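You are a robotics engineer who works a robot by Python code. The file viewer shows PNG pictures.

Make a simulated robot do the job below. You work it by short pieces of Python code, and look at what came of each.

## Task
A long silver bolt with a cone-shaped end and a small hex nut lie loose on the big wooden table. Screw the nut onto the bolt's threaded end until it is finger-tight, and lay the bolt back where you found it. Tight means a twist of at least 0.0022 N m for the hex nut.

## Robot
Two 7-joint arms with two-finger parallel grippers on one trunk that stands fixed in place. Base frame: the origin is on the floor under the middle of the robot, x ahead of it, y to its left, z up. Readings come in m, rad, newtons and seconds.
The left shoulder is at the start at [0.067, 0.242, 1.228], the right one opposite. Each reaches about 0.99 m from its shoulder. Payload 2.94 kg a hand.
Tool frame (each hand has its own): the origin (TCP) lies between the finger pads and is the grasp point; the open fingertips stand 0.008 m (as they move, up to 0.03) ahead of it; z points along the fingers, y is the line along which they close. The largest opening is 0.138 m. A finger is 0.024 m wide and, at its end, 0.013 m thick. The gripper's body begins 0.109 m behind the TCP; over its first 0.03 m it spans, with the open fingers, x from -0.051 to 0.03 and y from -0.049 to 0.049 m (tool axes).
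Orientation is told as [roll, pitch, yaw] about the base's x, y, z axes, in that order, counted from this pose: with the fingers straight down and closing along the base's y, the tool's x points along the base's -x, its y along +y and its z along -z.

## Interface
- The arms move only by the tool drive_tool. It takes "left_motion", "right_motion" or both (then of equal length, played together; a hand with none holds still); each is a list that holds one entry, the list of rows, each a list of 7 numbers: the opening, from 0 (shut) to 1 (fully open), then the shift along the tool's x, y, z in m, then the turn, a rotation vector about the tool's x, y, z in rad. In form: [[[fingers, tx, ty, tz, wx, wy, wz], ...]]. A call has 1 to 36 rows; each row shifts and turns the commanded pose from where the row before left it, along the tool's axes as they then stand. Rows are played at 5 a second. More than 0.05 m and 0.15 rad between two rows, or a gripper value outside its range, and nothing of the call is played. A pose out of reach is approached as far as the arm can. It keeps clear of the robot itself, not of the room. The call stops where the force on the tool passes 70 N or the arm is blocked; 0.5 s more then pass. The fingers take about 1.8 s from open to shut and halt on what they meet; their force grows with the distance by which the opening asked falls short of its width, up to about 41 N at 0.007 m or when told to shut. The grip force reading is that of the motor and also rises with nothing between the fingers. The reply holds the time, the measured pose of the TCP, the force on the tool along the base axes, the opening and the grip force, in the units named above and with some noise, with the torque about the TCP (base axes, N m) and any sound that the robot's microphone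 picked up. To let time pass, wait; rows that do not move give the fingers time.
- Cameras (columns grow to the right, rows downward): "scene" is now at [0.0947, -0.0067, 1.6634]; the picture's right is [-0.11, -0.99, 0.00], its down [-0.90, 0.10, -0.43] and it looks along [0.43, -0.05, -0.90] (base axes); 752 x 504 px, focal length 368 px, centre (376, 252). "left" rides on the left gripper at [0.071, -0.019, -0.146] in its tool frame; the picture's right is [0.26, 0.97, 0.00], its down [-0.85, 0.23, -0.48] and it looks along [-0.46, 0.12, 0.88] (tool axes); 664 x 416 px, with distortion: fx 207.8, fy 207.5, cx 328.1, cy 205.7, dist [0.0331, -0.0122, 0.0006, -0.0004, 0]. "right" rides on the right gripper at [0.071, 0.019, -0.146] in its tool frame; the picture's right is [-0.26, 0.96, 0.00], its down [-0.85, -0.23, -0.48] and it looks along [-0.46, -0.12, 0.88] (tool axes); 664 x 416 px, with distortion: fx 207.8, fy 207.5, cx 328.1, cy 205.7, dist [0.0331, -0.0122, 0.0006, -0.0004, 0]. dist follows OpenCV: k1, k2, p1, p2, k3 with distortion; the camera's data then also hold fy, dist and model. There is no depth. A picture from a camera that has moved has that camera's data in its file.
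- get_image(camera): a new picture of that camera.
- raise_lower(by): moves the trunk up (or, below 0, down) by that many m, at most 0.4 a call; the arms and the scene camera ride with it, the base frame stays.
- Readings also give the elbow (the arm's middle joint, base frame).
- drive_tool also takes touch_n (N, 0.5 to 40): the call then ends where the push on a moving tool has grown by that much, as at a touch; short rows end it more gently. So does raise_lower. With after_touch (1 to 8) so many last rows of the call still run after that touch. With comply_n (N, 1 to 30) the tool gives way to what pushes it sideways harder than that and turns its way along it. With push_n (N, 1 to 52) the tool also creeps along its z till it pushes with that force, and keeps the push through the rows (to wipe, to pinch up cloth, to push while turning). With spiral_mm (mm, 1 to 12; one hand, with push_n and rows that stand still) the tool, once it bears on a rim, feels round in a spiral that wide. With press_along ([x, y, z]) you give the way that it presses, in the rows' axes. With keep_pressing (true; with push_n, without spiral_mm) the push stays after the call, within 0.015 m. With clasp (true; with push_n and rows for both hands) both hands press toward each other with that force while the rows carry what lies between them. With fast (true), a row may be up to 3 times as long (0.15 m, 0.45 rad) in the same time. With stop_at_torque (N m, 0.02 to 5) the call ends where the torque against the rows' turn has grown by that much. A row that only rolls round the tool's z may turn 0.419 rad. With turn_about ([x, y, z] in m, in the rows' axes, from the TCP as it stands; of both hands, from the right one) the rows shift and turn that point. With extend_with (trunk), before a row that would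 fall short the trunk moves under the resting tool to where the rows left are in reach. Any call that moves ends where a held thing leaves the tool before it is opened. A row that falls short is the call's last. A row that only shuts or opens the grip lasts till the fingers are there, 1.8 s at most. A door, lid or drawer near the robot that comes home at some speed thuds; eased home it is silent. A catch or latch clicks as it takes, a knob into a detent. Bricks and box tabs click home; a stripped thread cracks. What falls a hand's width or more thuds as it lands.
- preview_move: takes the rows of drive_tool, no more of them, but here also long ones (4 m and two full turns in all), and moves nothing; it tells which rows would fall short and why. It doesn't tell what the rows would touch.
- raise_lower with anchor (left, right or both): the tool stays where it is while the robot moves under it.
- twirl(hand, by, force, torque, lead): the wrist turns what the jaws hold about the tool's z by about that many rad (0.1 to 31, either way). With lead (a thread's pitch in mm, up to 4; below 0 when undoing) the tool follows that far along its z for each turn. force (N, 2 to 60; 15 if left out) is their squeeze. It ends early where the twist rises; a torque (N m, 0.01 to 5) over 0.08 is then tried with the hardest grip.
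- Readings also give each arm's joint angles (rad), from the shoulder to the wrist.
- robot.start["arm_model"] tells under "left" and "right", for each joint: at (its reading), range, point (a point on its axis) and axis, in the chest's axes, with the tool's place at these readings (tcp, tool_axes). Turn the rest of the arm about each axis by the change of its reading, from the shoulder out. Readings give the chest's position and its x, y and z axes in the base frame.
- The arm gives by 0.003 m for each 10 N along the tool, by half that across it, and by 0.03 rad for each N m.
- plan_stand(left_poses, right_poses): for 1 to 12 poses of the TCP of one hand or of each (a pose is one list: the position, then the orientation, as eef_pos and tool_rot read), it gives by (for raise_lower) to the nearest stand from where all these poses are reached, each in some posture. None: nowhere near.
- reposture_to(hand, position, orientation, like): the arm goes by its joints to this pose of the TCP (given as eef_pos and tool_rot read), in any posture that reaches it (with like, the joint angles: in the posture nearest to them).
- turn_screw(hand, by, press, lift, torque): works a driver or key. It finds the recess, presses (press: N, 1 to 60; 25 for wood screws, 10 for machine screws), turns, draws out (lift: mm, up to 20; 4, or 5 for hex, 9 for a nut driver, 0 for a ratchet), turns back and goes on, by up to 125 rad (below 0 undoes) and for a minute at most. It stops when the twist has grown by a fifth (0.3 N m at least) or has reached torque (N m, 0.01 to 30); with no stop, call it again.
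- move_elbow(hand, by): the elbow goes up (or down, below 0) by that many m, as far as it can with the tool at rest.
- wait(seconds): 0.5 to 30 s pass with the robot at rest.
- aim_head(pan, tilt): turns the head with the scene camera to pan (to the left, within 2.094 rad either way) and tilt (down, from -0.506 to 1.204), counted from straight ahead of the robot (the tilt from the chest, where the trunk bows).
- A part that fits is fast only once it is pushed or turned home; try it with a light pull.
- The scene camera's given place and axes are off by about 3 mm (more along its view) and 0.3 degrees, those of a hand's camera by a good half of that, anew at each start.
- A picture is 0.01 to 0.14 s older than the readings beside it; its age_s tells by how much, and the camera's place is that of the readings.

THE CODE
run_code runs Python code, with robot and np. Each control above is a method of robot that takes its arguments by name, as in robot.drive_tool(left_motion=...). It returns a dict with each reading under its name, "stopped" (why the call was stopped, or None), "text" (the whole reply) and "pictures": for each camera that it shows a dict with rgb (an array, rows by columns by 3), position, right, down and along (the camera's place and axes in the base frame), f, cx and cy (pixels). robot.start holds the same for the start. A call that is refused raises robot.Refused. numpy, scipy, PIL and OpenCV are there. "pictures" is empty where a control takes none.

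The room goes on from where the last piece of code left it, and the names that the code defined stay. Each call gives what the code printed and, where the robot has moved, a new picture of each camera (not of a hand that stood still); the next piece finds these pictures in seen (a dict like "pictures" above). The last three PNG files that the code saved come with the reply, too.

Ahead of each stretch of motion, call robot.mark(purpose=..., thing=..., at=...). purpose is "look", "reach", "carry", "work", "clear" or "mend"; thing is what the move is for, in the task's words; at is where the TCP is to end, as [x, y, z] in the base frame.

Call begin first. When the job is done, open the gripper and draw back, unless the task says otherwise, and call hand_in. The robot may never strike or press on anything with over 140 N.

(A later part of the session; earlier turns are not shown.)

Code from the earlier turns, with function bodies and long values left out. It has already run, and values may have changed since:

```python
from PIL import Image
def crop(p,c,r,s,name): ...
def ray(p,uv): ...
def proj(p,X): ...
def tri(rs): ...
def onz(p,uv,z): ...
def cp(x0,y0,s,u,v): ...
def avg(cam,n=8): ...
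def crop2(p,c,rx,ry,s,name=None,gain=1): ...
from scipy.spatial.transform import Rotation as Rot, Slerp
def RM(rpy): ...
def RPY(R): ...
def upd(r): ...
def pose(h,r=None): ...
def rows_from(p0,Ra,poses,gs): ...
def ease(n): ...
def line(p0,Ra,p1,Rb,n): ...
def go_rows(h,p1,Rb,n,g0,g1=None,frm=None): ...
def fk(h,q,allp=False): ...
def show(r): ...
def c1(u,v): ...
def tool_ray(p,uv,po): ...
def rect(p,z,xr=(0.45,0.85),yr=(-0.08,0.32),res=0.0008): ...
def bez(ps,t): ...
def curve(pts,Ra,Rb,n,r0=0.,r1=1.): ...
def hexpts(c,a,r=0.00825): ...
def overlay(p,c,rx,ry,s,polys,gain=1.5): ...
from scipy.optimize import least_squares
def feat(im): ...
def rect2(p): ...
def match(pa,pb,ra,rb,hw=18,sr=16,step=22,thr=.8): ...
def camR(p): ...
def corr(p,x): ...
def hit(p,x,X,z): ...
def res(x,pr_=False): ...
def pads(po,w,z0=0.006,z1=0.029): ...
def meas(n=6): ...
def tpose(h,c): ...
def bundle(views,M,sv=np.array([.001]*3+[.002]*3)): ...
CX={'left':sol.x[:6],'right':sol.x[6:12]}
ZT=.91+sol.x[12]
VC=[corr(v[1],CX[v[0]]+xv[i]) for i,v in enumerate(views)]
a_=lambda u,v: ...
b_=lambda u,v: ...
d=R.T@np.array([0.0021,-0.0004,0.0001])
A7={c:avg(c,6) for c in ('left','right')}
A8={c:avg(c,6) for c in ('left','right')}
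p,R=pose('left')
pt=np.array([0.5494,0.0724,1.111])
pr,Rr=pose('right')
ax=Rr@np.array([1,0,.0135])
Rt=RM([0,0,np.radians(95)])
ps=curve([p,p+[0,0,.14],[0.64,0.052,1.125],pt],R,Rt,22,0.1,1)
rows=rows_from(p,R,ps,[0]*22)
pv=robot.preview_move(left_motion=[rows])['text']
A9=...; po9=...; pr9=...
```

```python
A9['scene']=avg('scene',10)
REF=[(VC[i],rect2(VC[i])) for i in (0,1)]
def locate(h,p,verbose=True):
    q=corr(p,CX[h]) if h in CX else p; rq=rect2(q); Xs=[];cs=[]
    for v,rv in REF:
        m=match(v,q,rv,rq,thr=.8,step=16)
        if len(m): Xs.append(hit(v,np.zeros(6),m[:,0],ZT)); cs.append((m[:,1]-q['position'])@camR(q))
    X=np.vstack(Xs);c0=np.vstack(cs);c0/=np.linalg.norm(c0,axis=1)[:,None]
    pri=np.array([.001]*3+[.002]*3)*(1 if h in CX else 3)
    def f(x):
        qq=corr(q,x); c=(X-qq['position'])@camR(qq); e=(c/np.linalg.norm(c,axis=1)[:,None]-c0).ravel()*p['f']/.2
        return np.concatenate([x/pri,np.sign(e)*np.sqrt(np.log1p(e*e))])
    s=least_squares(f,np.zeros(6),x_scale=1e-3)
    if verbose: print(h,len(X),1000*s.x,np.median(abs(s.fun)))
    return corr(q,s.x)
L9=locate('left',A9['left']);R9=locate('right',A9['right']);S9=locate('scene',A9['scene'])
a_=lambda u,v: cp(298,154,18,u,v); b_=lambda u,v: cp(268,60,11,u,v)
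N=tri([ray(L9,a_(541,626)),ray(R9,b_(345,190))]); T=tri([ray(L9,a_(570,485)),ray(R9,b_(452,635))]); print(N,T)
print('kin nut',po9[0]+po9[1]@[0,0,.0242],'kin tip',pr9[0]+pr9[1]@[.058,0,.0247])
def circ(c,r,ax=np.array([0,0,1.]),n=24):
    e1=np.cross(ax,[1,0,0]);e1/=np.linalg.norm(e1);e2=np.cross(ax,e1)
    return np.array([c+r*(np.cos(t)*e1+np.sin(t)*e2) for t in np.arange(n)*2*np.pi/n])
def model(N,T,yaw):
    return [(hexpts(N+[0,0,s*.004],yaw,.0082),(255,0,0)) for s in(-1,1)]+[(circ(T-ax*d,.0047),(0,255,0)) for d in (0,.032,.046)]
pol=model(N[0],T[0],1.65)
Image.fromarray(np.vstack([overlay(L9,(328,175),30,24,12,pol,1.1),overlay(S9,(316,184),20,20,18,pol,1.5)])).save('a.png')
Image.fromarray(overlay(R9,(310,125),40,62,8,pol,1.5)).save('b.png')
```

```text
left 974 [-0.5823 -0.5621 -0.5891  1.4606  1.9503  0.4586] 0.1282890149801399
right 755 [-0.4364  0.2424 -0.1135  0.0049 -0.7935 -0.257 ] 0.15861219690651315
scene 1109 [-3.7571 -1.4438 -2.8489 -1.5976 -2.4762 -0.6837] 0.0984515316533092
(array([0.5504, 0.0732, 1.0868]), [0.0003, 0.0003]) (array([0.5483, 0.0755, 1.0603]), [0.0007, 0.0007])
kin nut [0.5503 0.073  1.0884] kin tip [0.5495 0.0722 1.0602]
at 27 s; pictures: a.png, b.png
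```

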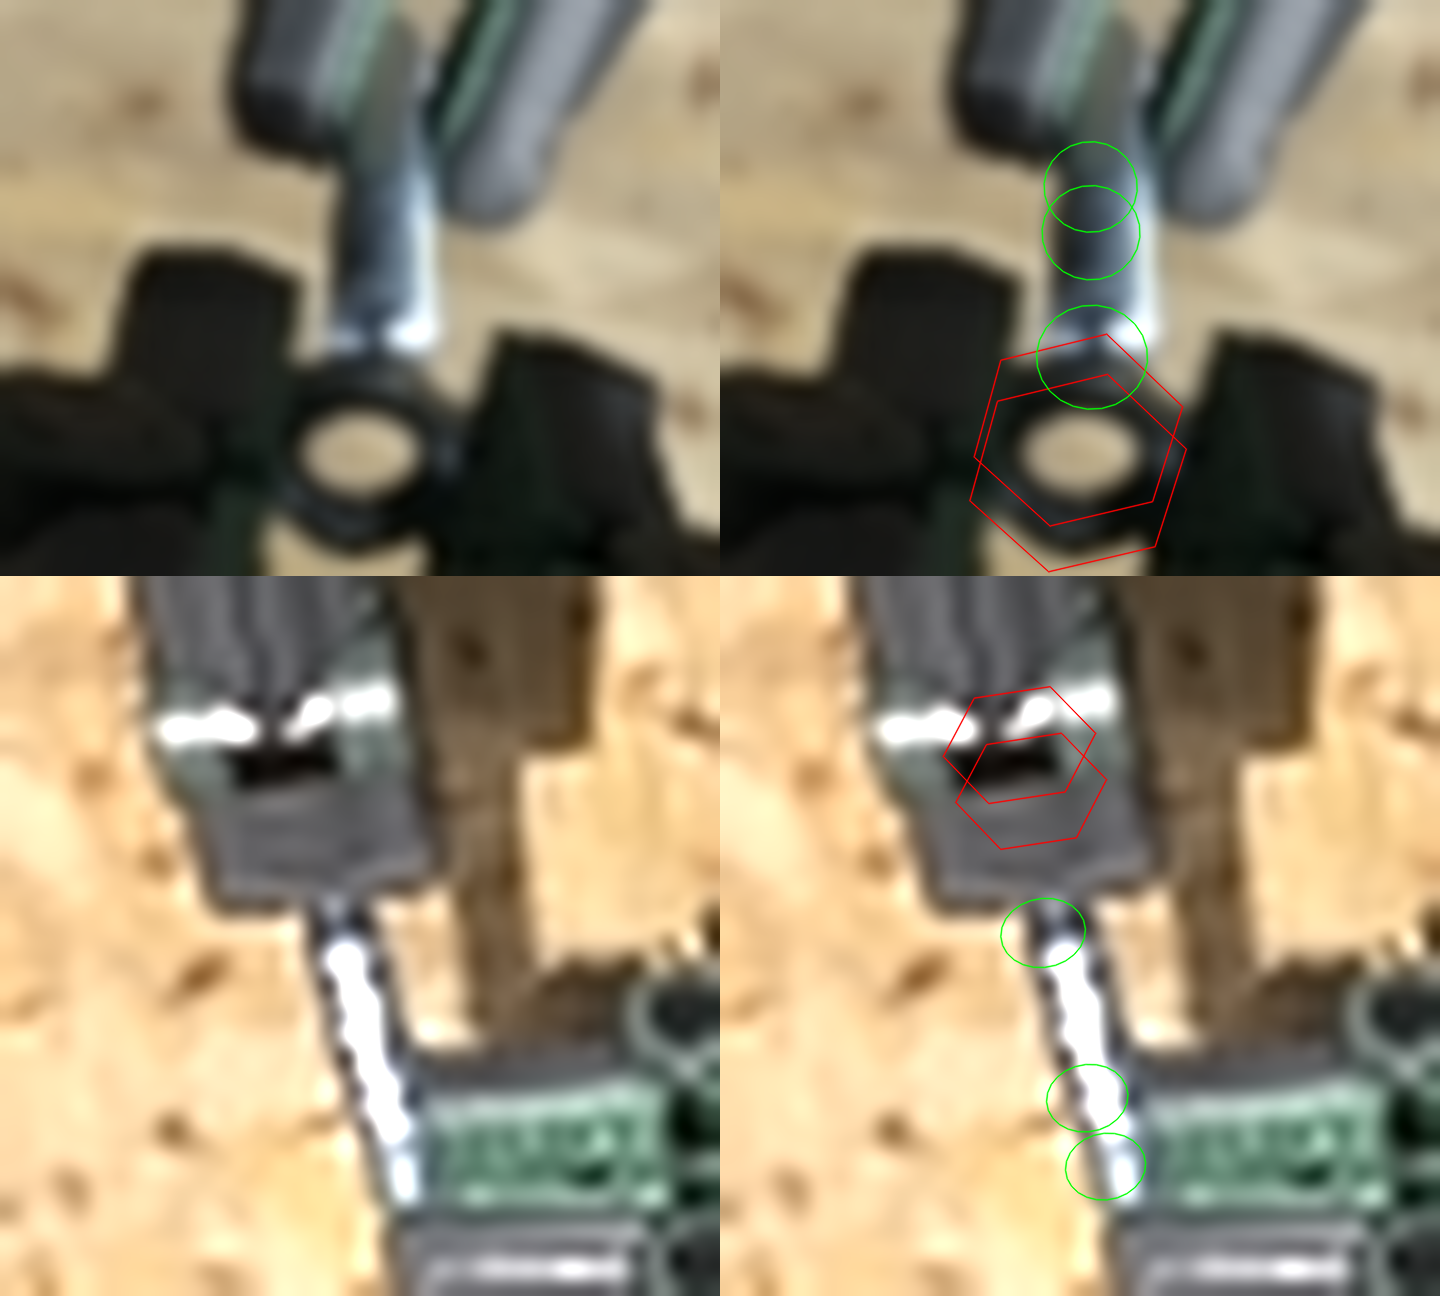

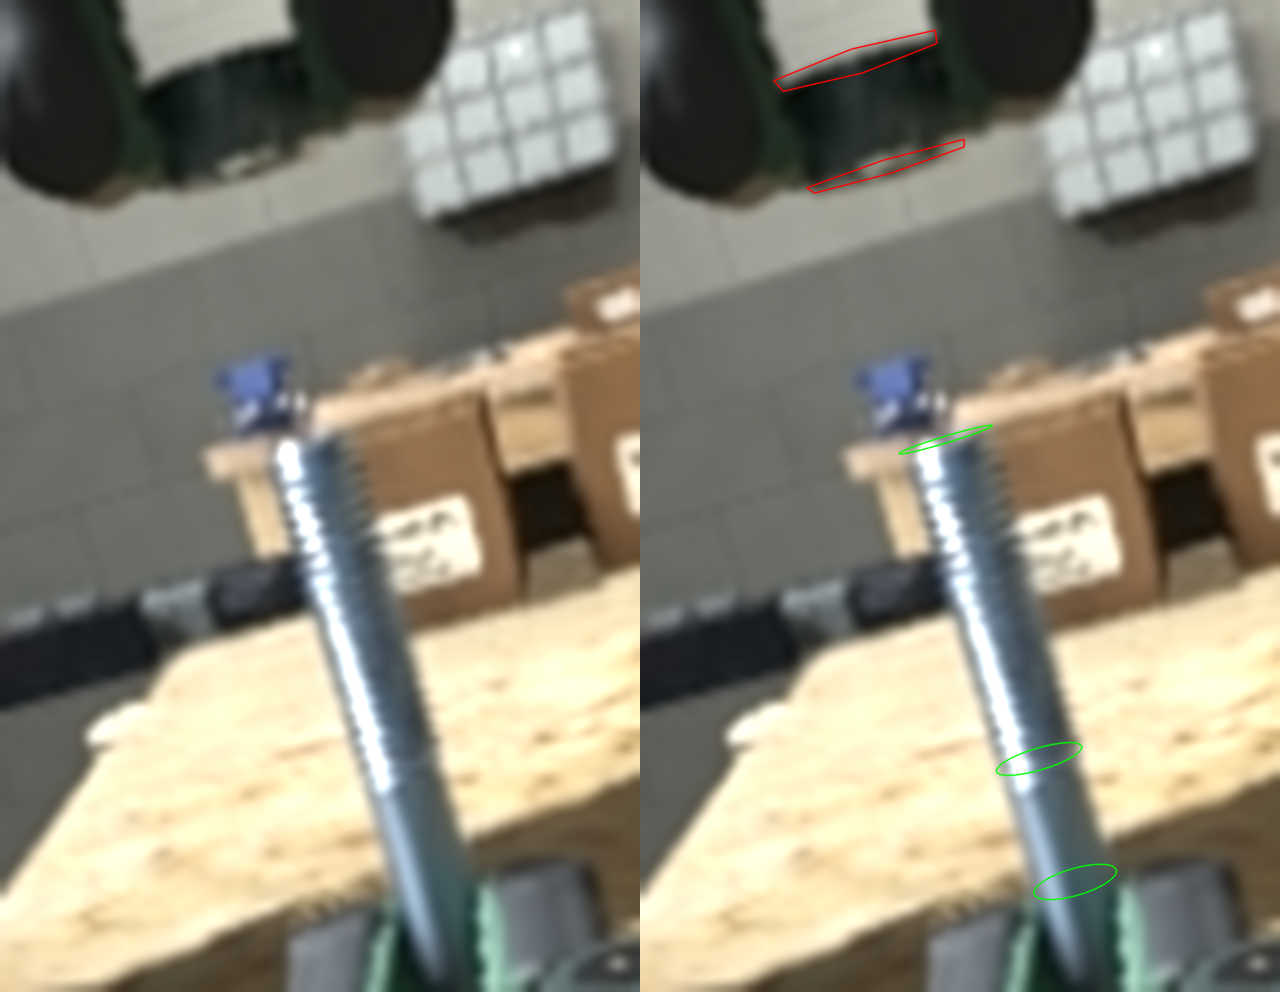

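```python
# axis points picked in each view
obs=[(L9,cp(298,151,12,383,335)),(L9,cp(298,151,12,385,260)),(L9,cp(298,151,12,388,190)),
     (R9,cp(270,63,8,322,470)),(R9,cp(270,63,8,376,660)),(R9,cp(270,63,8,422,830)),
     (S9,cp(296,164,18,340,925-576)),(S9,cp(296,164,18,362,1020-576)),(S9,cp(296,164,18,403,1180-576))]
def f(x):
    T=np.array([x[0],x[1],1.0603]);a=np.array([x[2],x[3],1]);o_=[]
    for p,uv in obs:
        o,d=ray(p,uv);n=np.cross(d,a);o_.append((o-T)@n/np.linalg.norm(n))
    return np.array(o_)
s=least_squares(f,[.549,.073,0,0]);print(s.x,1000*s.fun)
Tt=np.array([s.x[0],s.x[1],1.0603]);ax=np.array([s.x[2],s.x[3],1])
pol=model(N[0],Tt,1.65)
pe=(N[0]+[0,0,.0242],po9[1])
fin=[(np.array([pe[0]+pe[1]@[x,y,z] for x,y,z in((-.012,.0195,.020),(.012,.0195,.020),(.012,.0072,.0283),(.012,.0072,-.005),(-.012,.0072,-.005),(-.012,.0072,.0283))]),(255,255,0))]
Image.fromarray(np.vstack([overlay(L9,(328,175),30,24,12,pol,1.1),overlay(S9,(316,184),20,20,18,pol+fin,1.5)])).save('a.png')
Image.fromarray(overlay(R9,(310,125),40,62,8,pol,1.5)).save('b.png')
```

```text
[ 0.5487  0.0733  0.0127 -0.0018] [-0.5821 -0.6594 -0.8549  0.6128  0.7691  0.6862 -0.0917 -0.2654 -0.1269]
at 27 s; pictures: a.png, b.png
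```

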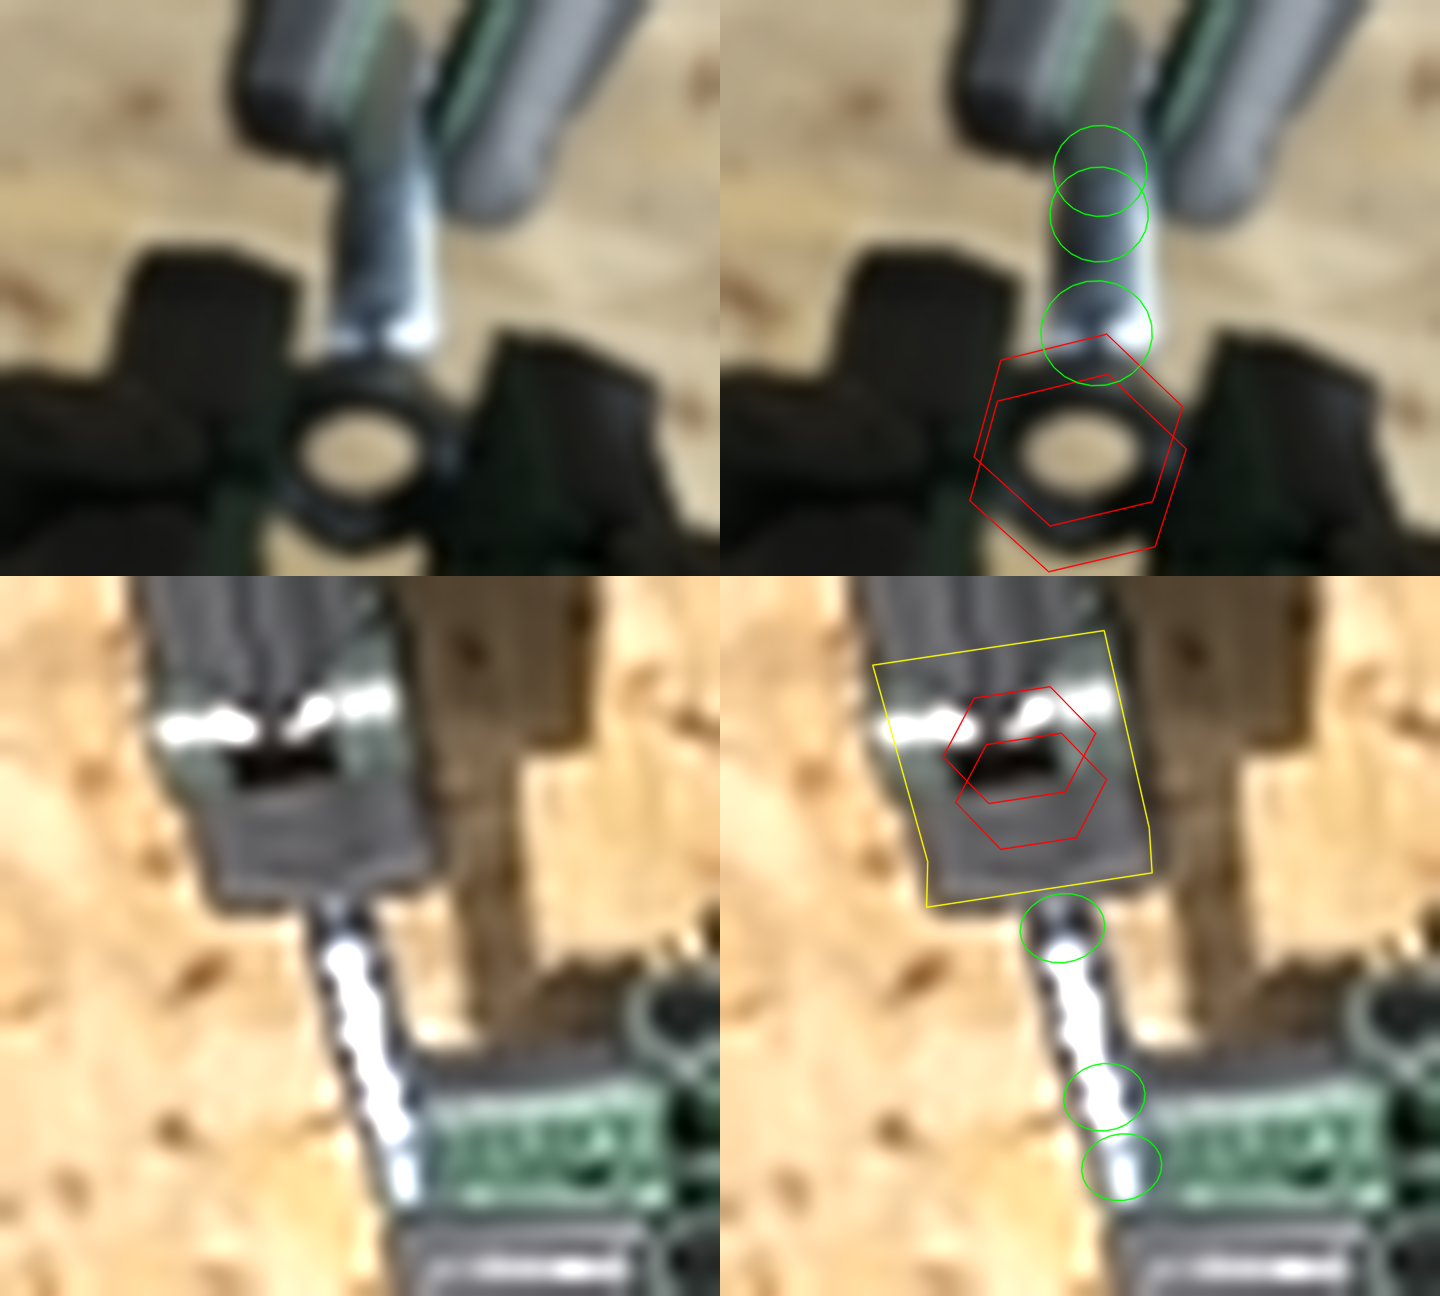

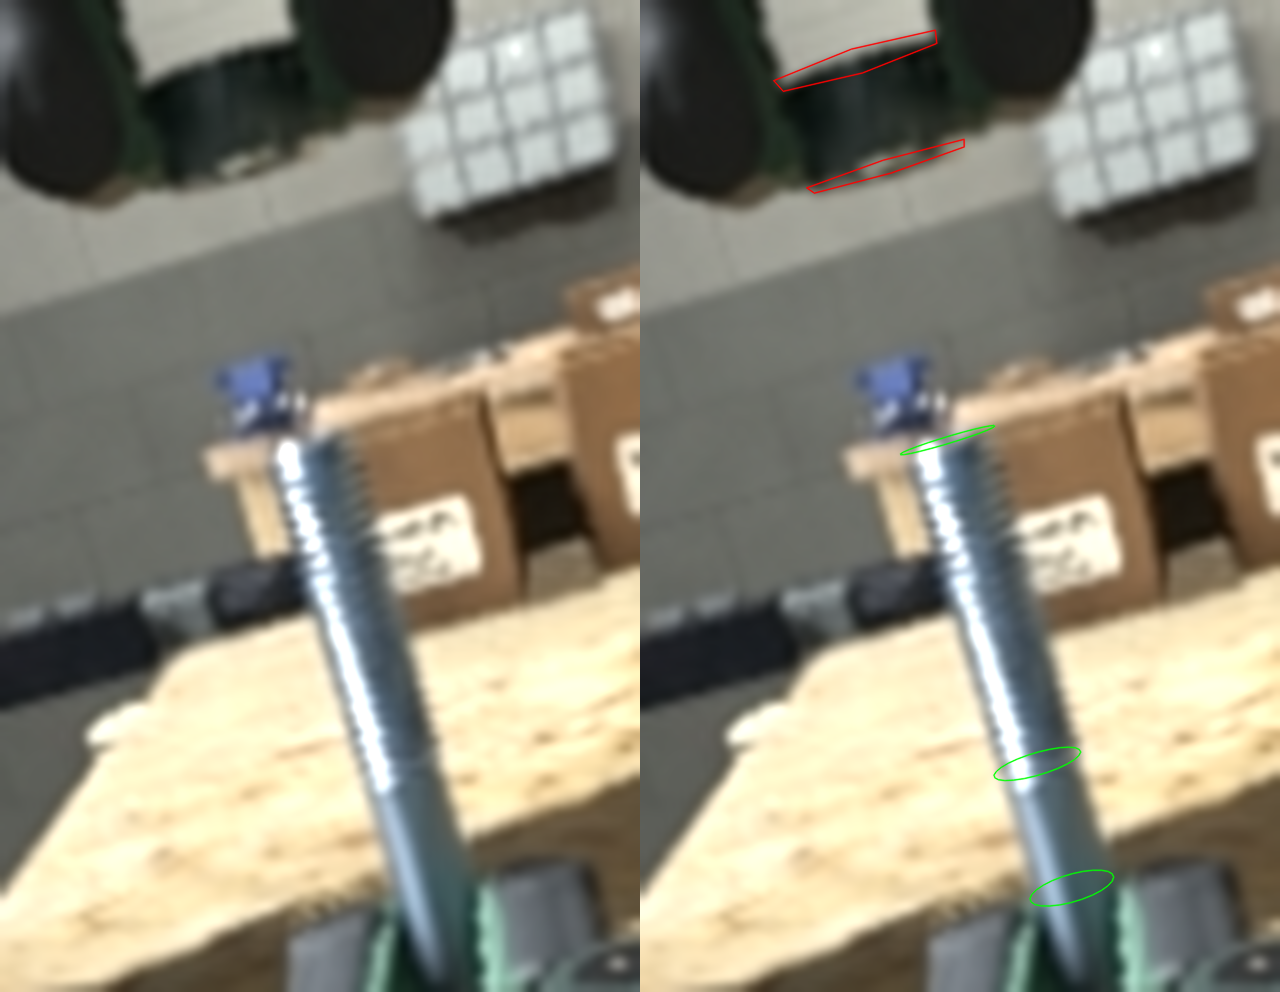

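```python
p,R=pose('left')
r=show(robot.drive_tool(left_motion=[go_rows('left',p+[-.0014,.0002,-.0200],R@Rot.from_rotvec([0,0,.04]).as_matrix(),8,0)+[[0]*7]*2]))
def look(n=8,cz=115):
    A={c:avg(c,n) for c in ('left','right','scene')}
    Image.fromarray(np.hstack([crop2(A['left'],(328,180),22,28,14,None,1.4)[0],crop2(A['right'],(310,cz),28,28,14,None,1.7)[0]])).save('a.png')
    crop2(A['scene'],(316,187),20,20,18,'b.png',1.5)
    return A
A10=look()
```

```text
clock: 28.7
left_eef_pos: [0.5481, 0.0738, 1.0921]
left_tool_rot: [0.002, -0.002, 1.621]
left_force: [-0.3, 0.4, 0.2]
left_mean force: [0.14, 0.56, 0.35]
left_moment: [0.01, 0.01, 0.01]
left_opening: 0.0145
left_grip_force: 40.9
left_joint angles: [1.862, 0.913, -1.386, 1.906, 1.918, -1.508, 2.991]
left_elbow: [0.3847, 0.3943, 1.3624]
right_eef_pos: [0.5496, 0.0482, 1.0019]
right_tool_rot: [2.855, 1.56, 1.281]
right_force: [-0.4, 0.1, -0.7]
right_mean force: [0.24, -0.06, -0.82]
right_moment: [-0.01, 0.0, 0.01]
right_opening: 0.0093
right_grip_force: 40.7
right_joint angles: [0.613, 0.585, -0.688, 1.522, -0.787, 0.866, -1.553]
right_elbow: [0.2707, -0.4156, 0.9475]
left joints allow a turn about the tool's z of: [5.934, 0.0]
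trunk travel left (down, up): [-0.379, 0.355]
chest position: [0.0256, -0.0002, 1.2077]
chest axes: [[0.9977, 0.0, -0.068], [0.0, 1.0, 0.0], [0.068, 0.0, 0.9977]]
head pan, tilt: [-0.108, 1.122]
b.png 296 167 18
at 29 s; pictures: scene, left, a.png, b.png
```

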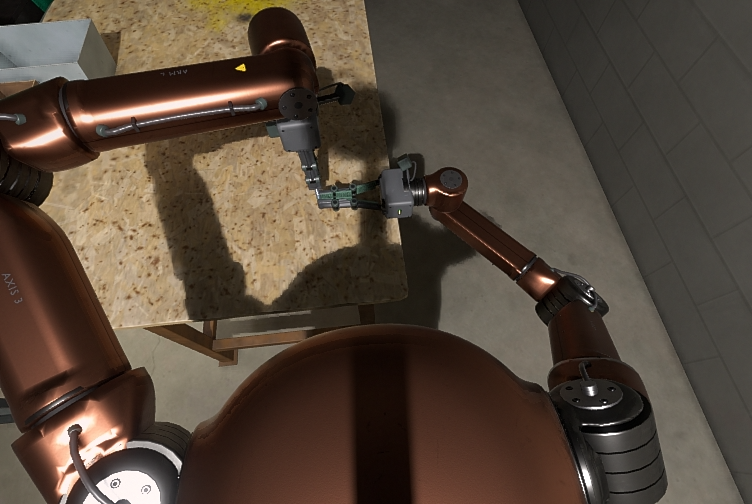

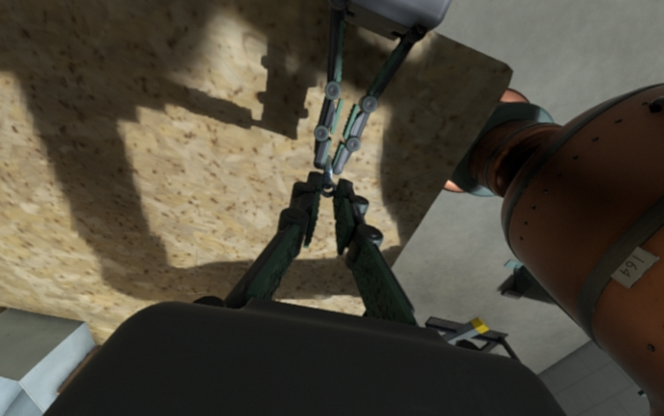

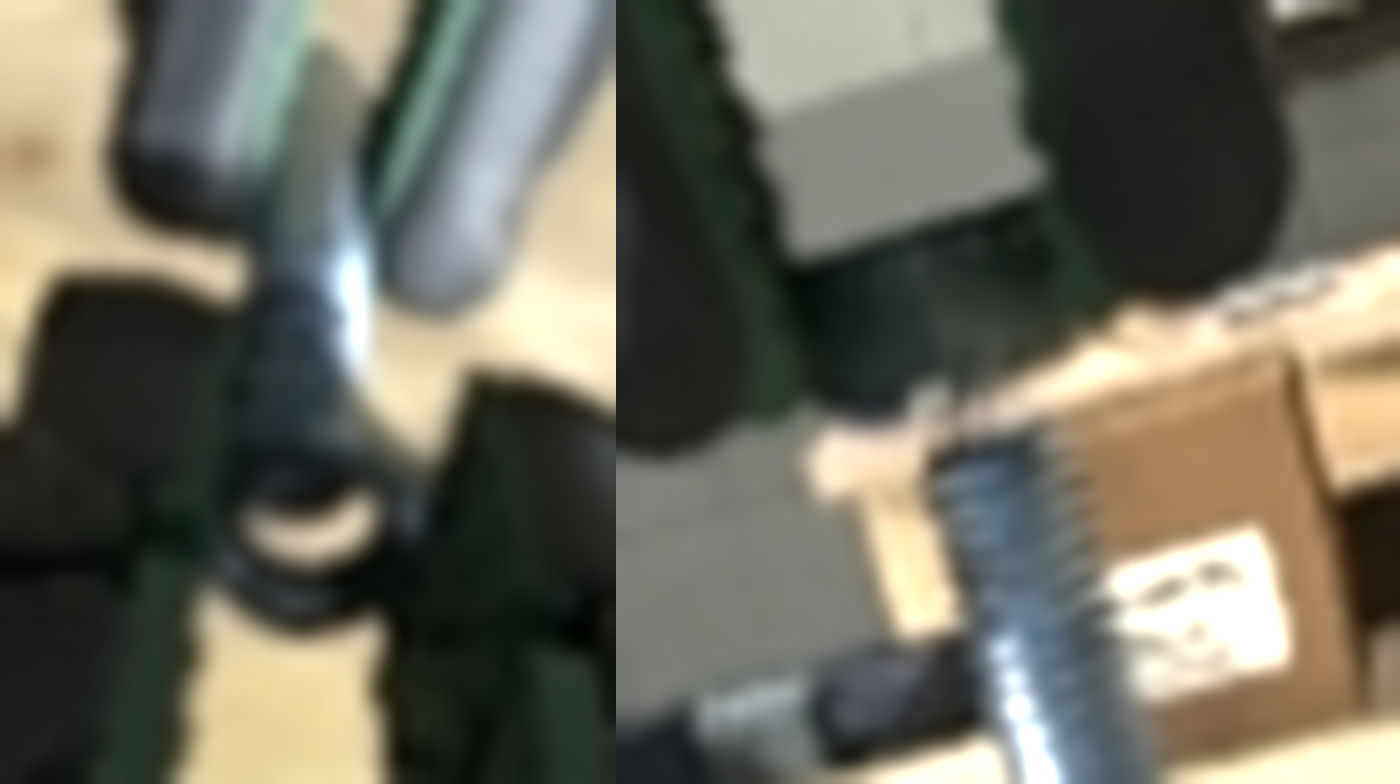

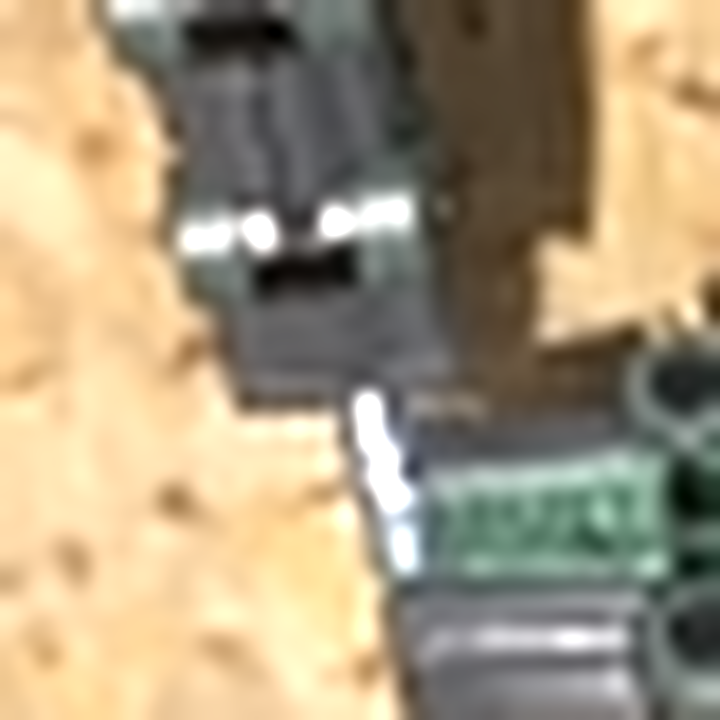

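```python
L10=locate('left',A10['left']);R10=locate('right',A10['right']);S10=locate('scene',A10['scene'])
NUV=cp(298,154,18,541,626)
N10=tri([ray(L10,NUV),ray(R10,cp(282,87,14,945-616,312))]);print(N10)
def ony(p,uv,y):
    o,d=ray(p,uv); return o+d*(y-o[1])/d[1]
print('right cam nut',ony(R10,cp(282,87,14,945-616,312),.0738),'tip',ony(R10,cp(282,87,14,1002-616,445),.0733))
print('left cam nut',onz(L10,NUV,N10[0][2]),'tip far edge',onz(L10,cp(306,152,14,302,514),1.0598))
pol=model(N10[0],Tt,1.621)
pe=(N10[0]+[0,0,.0242],pose('left')[1])
fin=[(np.array([pe[0]+pe[1]@[x,y,z] for x,y,z in((-.012,.0195,.020),(.012,.0195,.020),(.012,.0072,.0283),(.012,.0072,-.005),(-.012,.0072,-.005),(-.012,.0072,.0283))]),(255,255,0))]
Image.fromarray(np.vstack([overlay(L10,(328,175),30,24,12,pol,1.3),overlay(S10,(316,187),20,20,18,pol+fin,1.5)])).save('a.png')
```

```text
left 930 [-1.3753 -0.6118 -0.4754  2.0733  2.7047 -0.1977] 0.14502344213737547
right 735 [-0.4072  0.2787 -0.0765 -0.0986 -0.836  -0.0995] 0.16822160195231492
scene 997 [-3.6505 -1.7595 -2.8644 -1.9132 -2.6005 -0.7327] 0.09370350882561547
(array([0.5482, 0.0738, 1.0664]), [0.0005, 0.0005])
right cam nut [0.5487 0.0738 1.0664] tip [0.5497 0.0733 1.0594]
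left cam nut [0.5477 0.0738 1.0664] tip far edge [0.5473 0.0766 1.0598]
at 29 s; pictures: a.png
```

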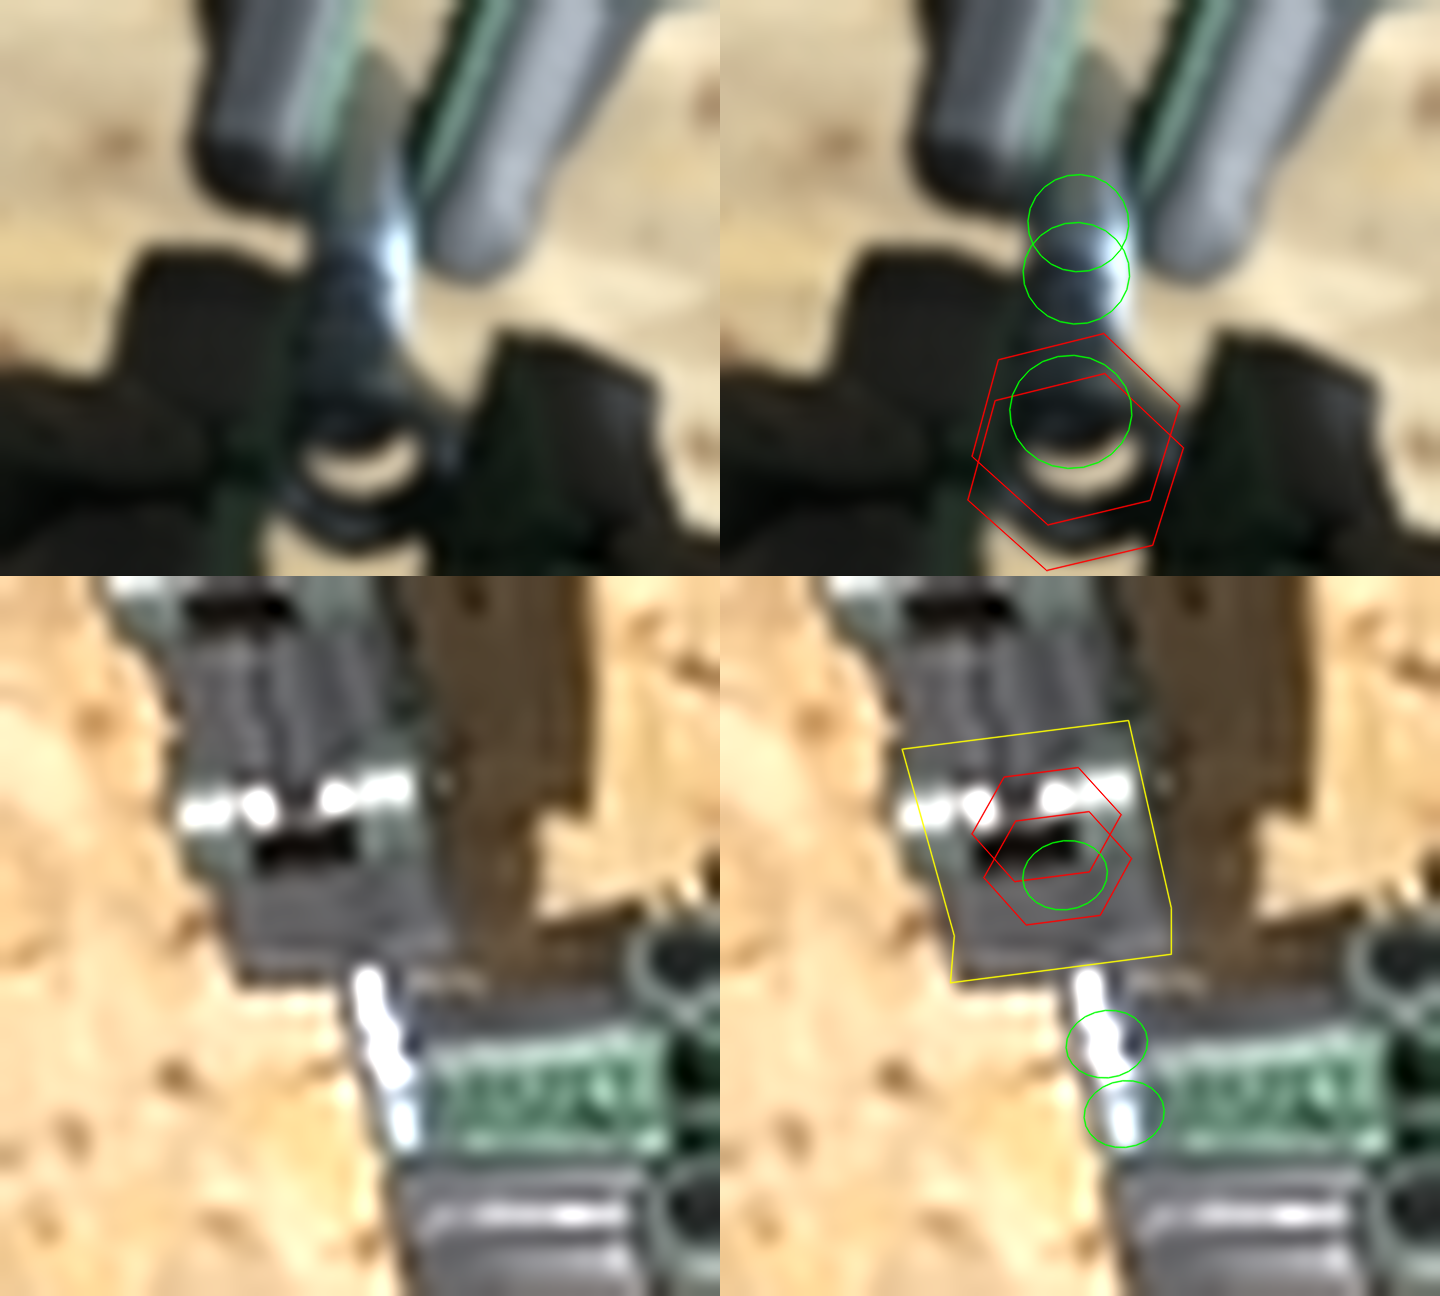

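```python
p,R=pose('left')
ps=[(p+np.array([.0008,-.0006,0])*min(1,(i+1)/2)+[0,0,-.0006*(i+1)],R) for i in range(13)]
r=show(robot.drive_tool(left_motion=[rows_from(p,R,ps,[0]*13)],touch_n=2.5))
A11=look()
```

```text
clock: 30.9
left_eef_pos: [0.5491, 0.0727, 1.089]
left_tool_rot: [0.0, -0.002, 1.621]
left_force: [-0.1, 0.8, 0.2]
left_moment: [0.0, -0.05, 0.02]
left_opening: 0.0145
left_grip_force: 40.9
left_joint angles: [1.857, 0.909, -1.389, 1.906, 1.911, -1.504, 2.991]
left_elbow: [0.384, 0.3905, 1.3603]
right_eef_pos: [0.5487, 0.0483, 1.001]
right_tool_rot: [2.98, 1.558, 1.405]
right_force: [-1.1, -0.2, 0.6]
right_moment: [0.03, 0.0, 0.01]
right_opening: 0.0093
right_grip_force: 40.7
right_joint angles: [0.613, 0.583, -0.688, 1.518, -0.785, 0.869, -1.559]
right_elbow: [0.2722, -0.4131, 0.9487]
left joints allow a turn about the tool's z of: [5.934, 0.0]
trunk travel left (down, up): [-0.379, 0.355]
chest position: [0.0255, -0.0003, 1.2078]
chest axes: [[0.9977, 0.0, -0.0679], [0.0, 1.0, 0.0], [0.0679, 0.0, 0.9977]]
head pan, tilt: [-0.108, 1.122]
stopped in row 8 (left hand): the force on the tool changed by as much as was asked; the commanded pose now lies on the row's line, as far along as the tool got
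b.png 296 167 18
at 31 s; pictures: scene, right, left, a.png, b.png
```

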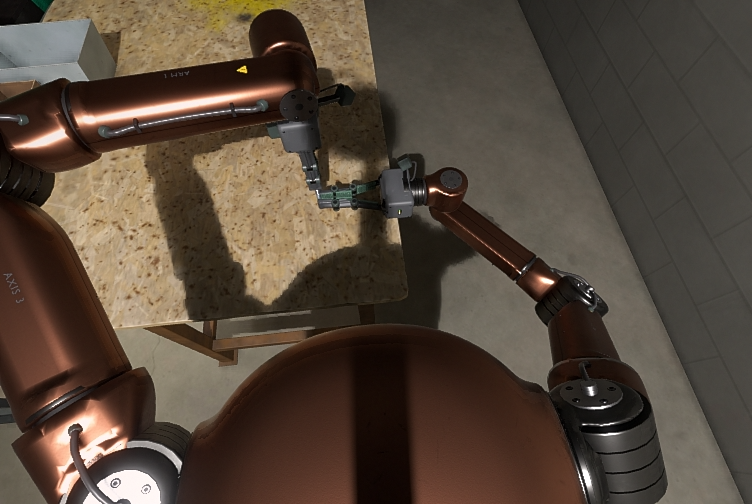

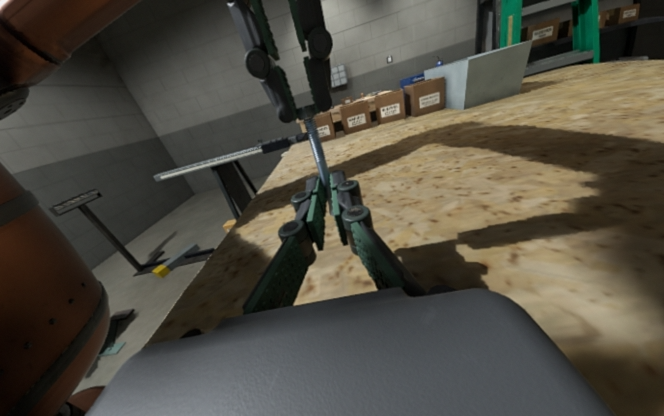

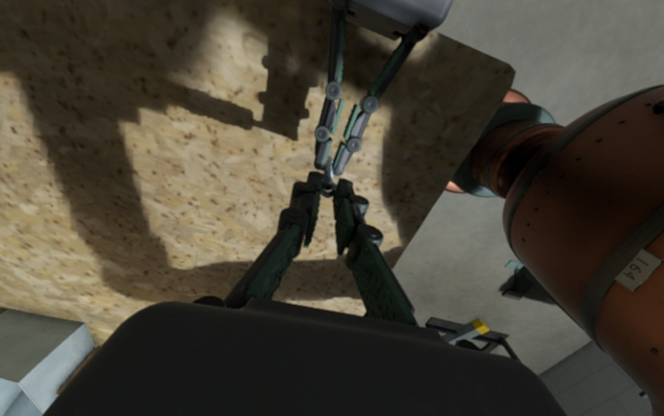

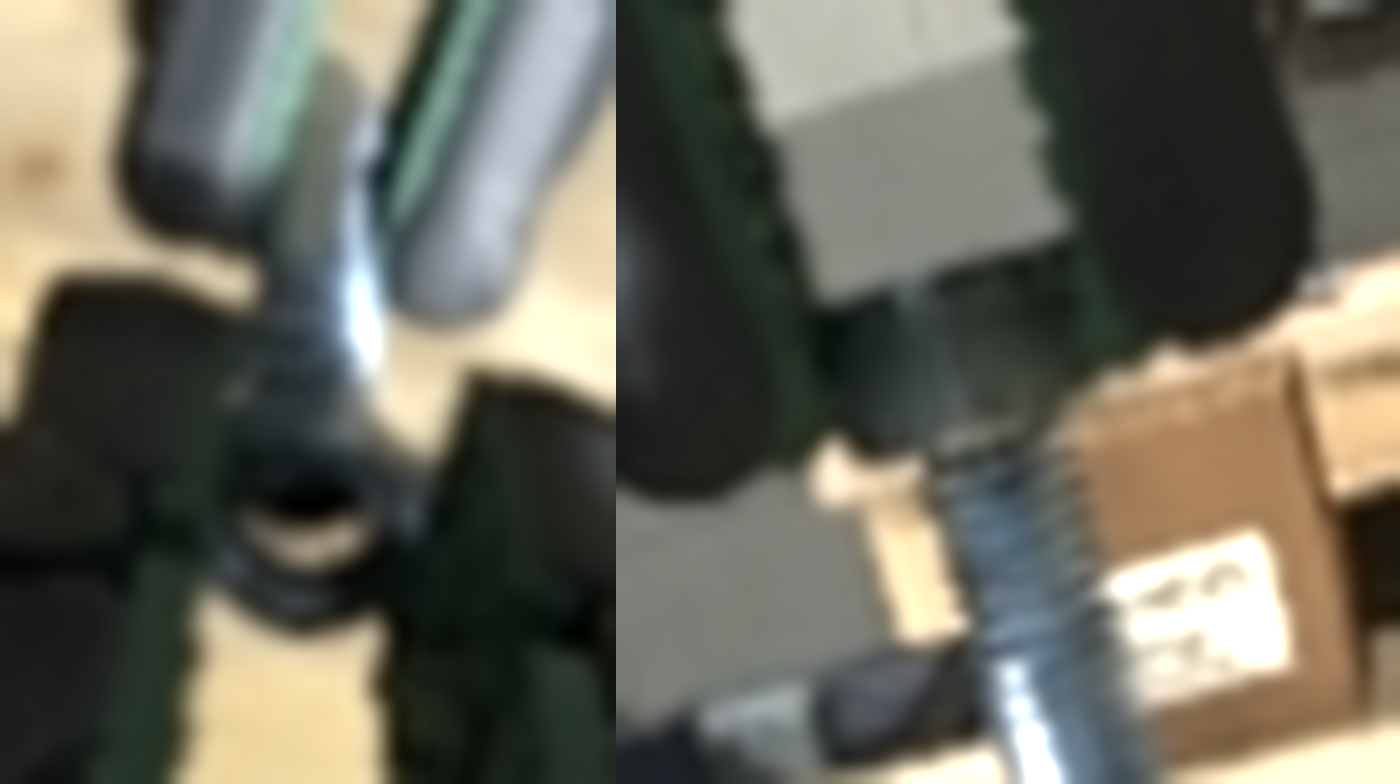

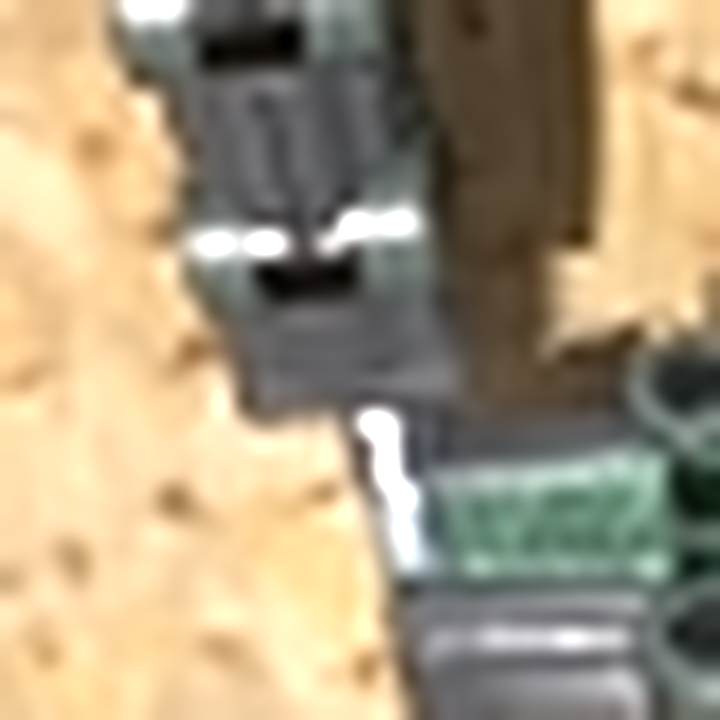

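```python
np.set_printoptions(linewidth=200)
for A in (A9,A10,A11):
    g=A['left']['rgbf'][...,0]
    print(np.round(g[180:201,327:329].mean(1)).astype(int))
print(np.round(A9['left']['rgbf'][188,318:338,0]).astype(int))
L11=locate('left',A11['left']);R11=locate('right',A11['right']);S11=locate('scene',A11['scene'])
N11=tri([ray(L11,NUV),ray(R11,cp(282,87,14,968-616,355))]);print(N11)
Tt11=R11['position']+camR(R11)@camR(R9).T@(Tt-R9['position']);print(Tt11)
Image.fromarray(np.hstack([crop2(A['left'],(328,186),12,16,20,None,1.6)[0] for A in (A9,A10,A11)])).save('a.png')
```

```text
[ 60  36  39  32  33  91 155 174 169 167 162 124  68  34  36  36  39  98 163 179 176]
[ 33  34  37  31  20  17  17  17  44 107 152 127  66  26  33  36  36  93 158 176 174]
[ 32  35  38  32  20  14   7   2   5  47  96 108  66  28  34  36  36  90 152 172 178]
[ 17  20  23  22  36  90 142 162 165 167 172 177 182 169 112  52  43  49  28   8]
left 939 [-0.0751 -1.4711 -0.3597  1.9832  1.7964  0.345 ] 0.15251610588449557
right 731 [ 0.7305  0.105  -0.6478 -0.5159 -0.1955 -0.1621] 0.1693492356460537
scene 988 [-3.9008 -1.7878 -2.8953 -1.9719 -2.3982 -0.7554] 0.09735122570607554
(array([0.5493, 0.0734, 1.0635]), [0.0004, 0.0004])
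[0.5494 0.073  1.0595]
at 31 s; pictures: a.png
```

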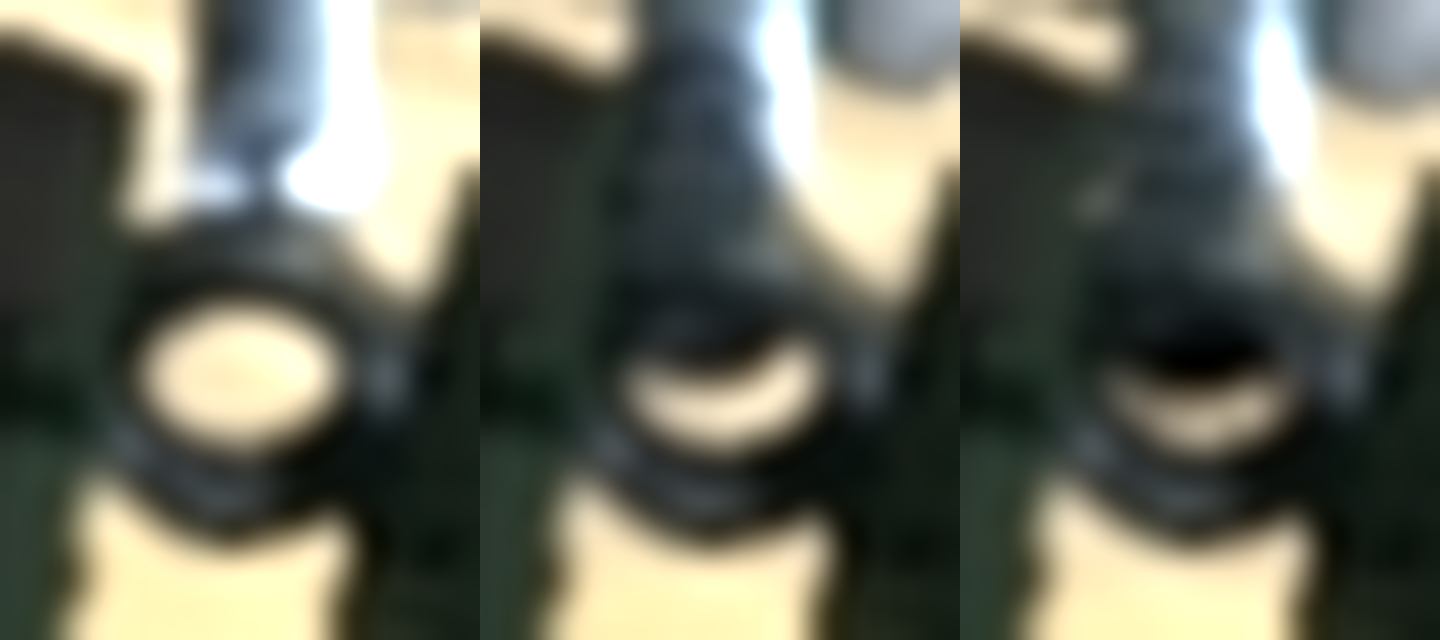

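```python
p,R=pose('left')
robot.mark(purpose='work',thing='hex nut',at=[0.549,0.0725,1.057])
d=R.T@np.array([0,-.0004,0])
rows=[[0,*d,0,0,0],[0,0,0,0,0,0,.06],[0,0,0,0,0,0,.14]]+[[0,0,0,0,0,0,.25]]*11+[[0,0,0,0,0,0,.14]]
r=show(robot.drive_tool(left_motion=[rows],push_n=4,stop_at_torque=0.15))
A12=look()
```

```text
clock: 34.4
left_eef_pos: [0.5484, 0.0729, 1.0874]
left_tool_rot: [0.003, 0.0, -1.47]
left_force: [0.7, 1.0, 2.9]
left_moment: [0.05, -0.07, 0.01]
left_opening: 0.0145
left_grip_force: 40.8
left_joint angles: [1.621, 0.85, -1.087, 1.915, 1.772, -1.724, -0.037]
left_elbow: [0.4066, 0.396, 1.2876]
right_eef_pos: [0.5494, 0.0494, 0.9995]
right_tool_rot: [2.8, 1.561, 1.226]
right_force: [-1.2, -0.7, -4.5]
right_moment: [-0.07, -0.03, 0.03]
right_opening: 0.0093
right_grip_force: 40.7
right_joint angles: [0.613, 0.583, -0.688, 1.518, -0.787, 0.869, -1.559]
right_elbow: [0.2722, -0.4131, 0.9487]
left joints allow a turn about the tool's z of: [2.967, -3.142]
trunk travel left (down, up): [-0.379, 0.355]
chest position: [0.0256, -0.0002, 1.2078]
chest axes: [[0.9977, 0.0, -0.0679], [0.0, 1.0, 0.0], [0.0679, 0.0, 0.9977]]
head pan, tilt: [-0.108, 1.122]
b.png 296 167 18
at 34 s; pictures: scene, right, left, a.png, b.png
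```

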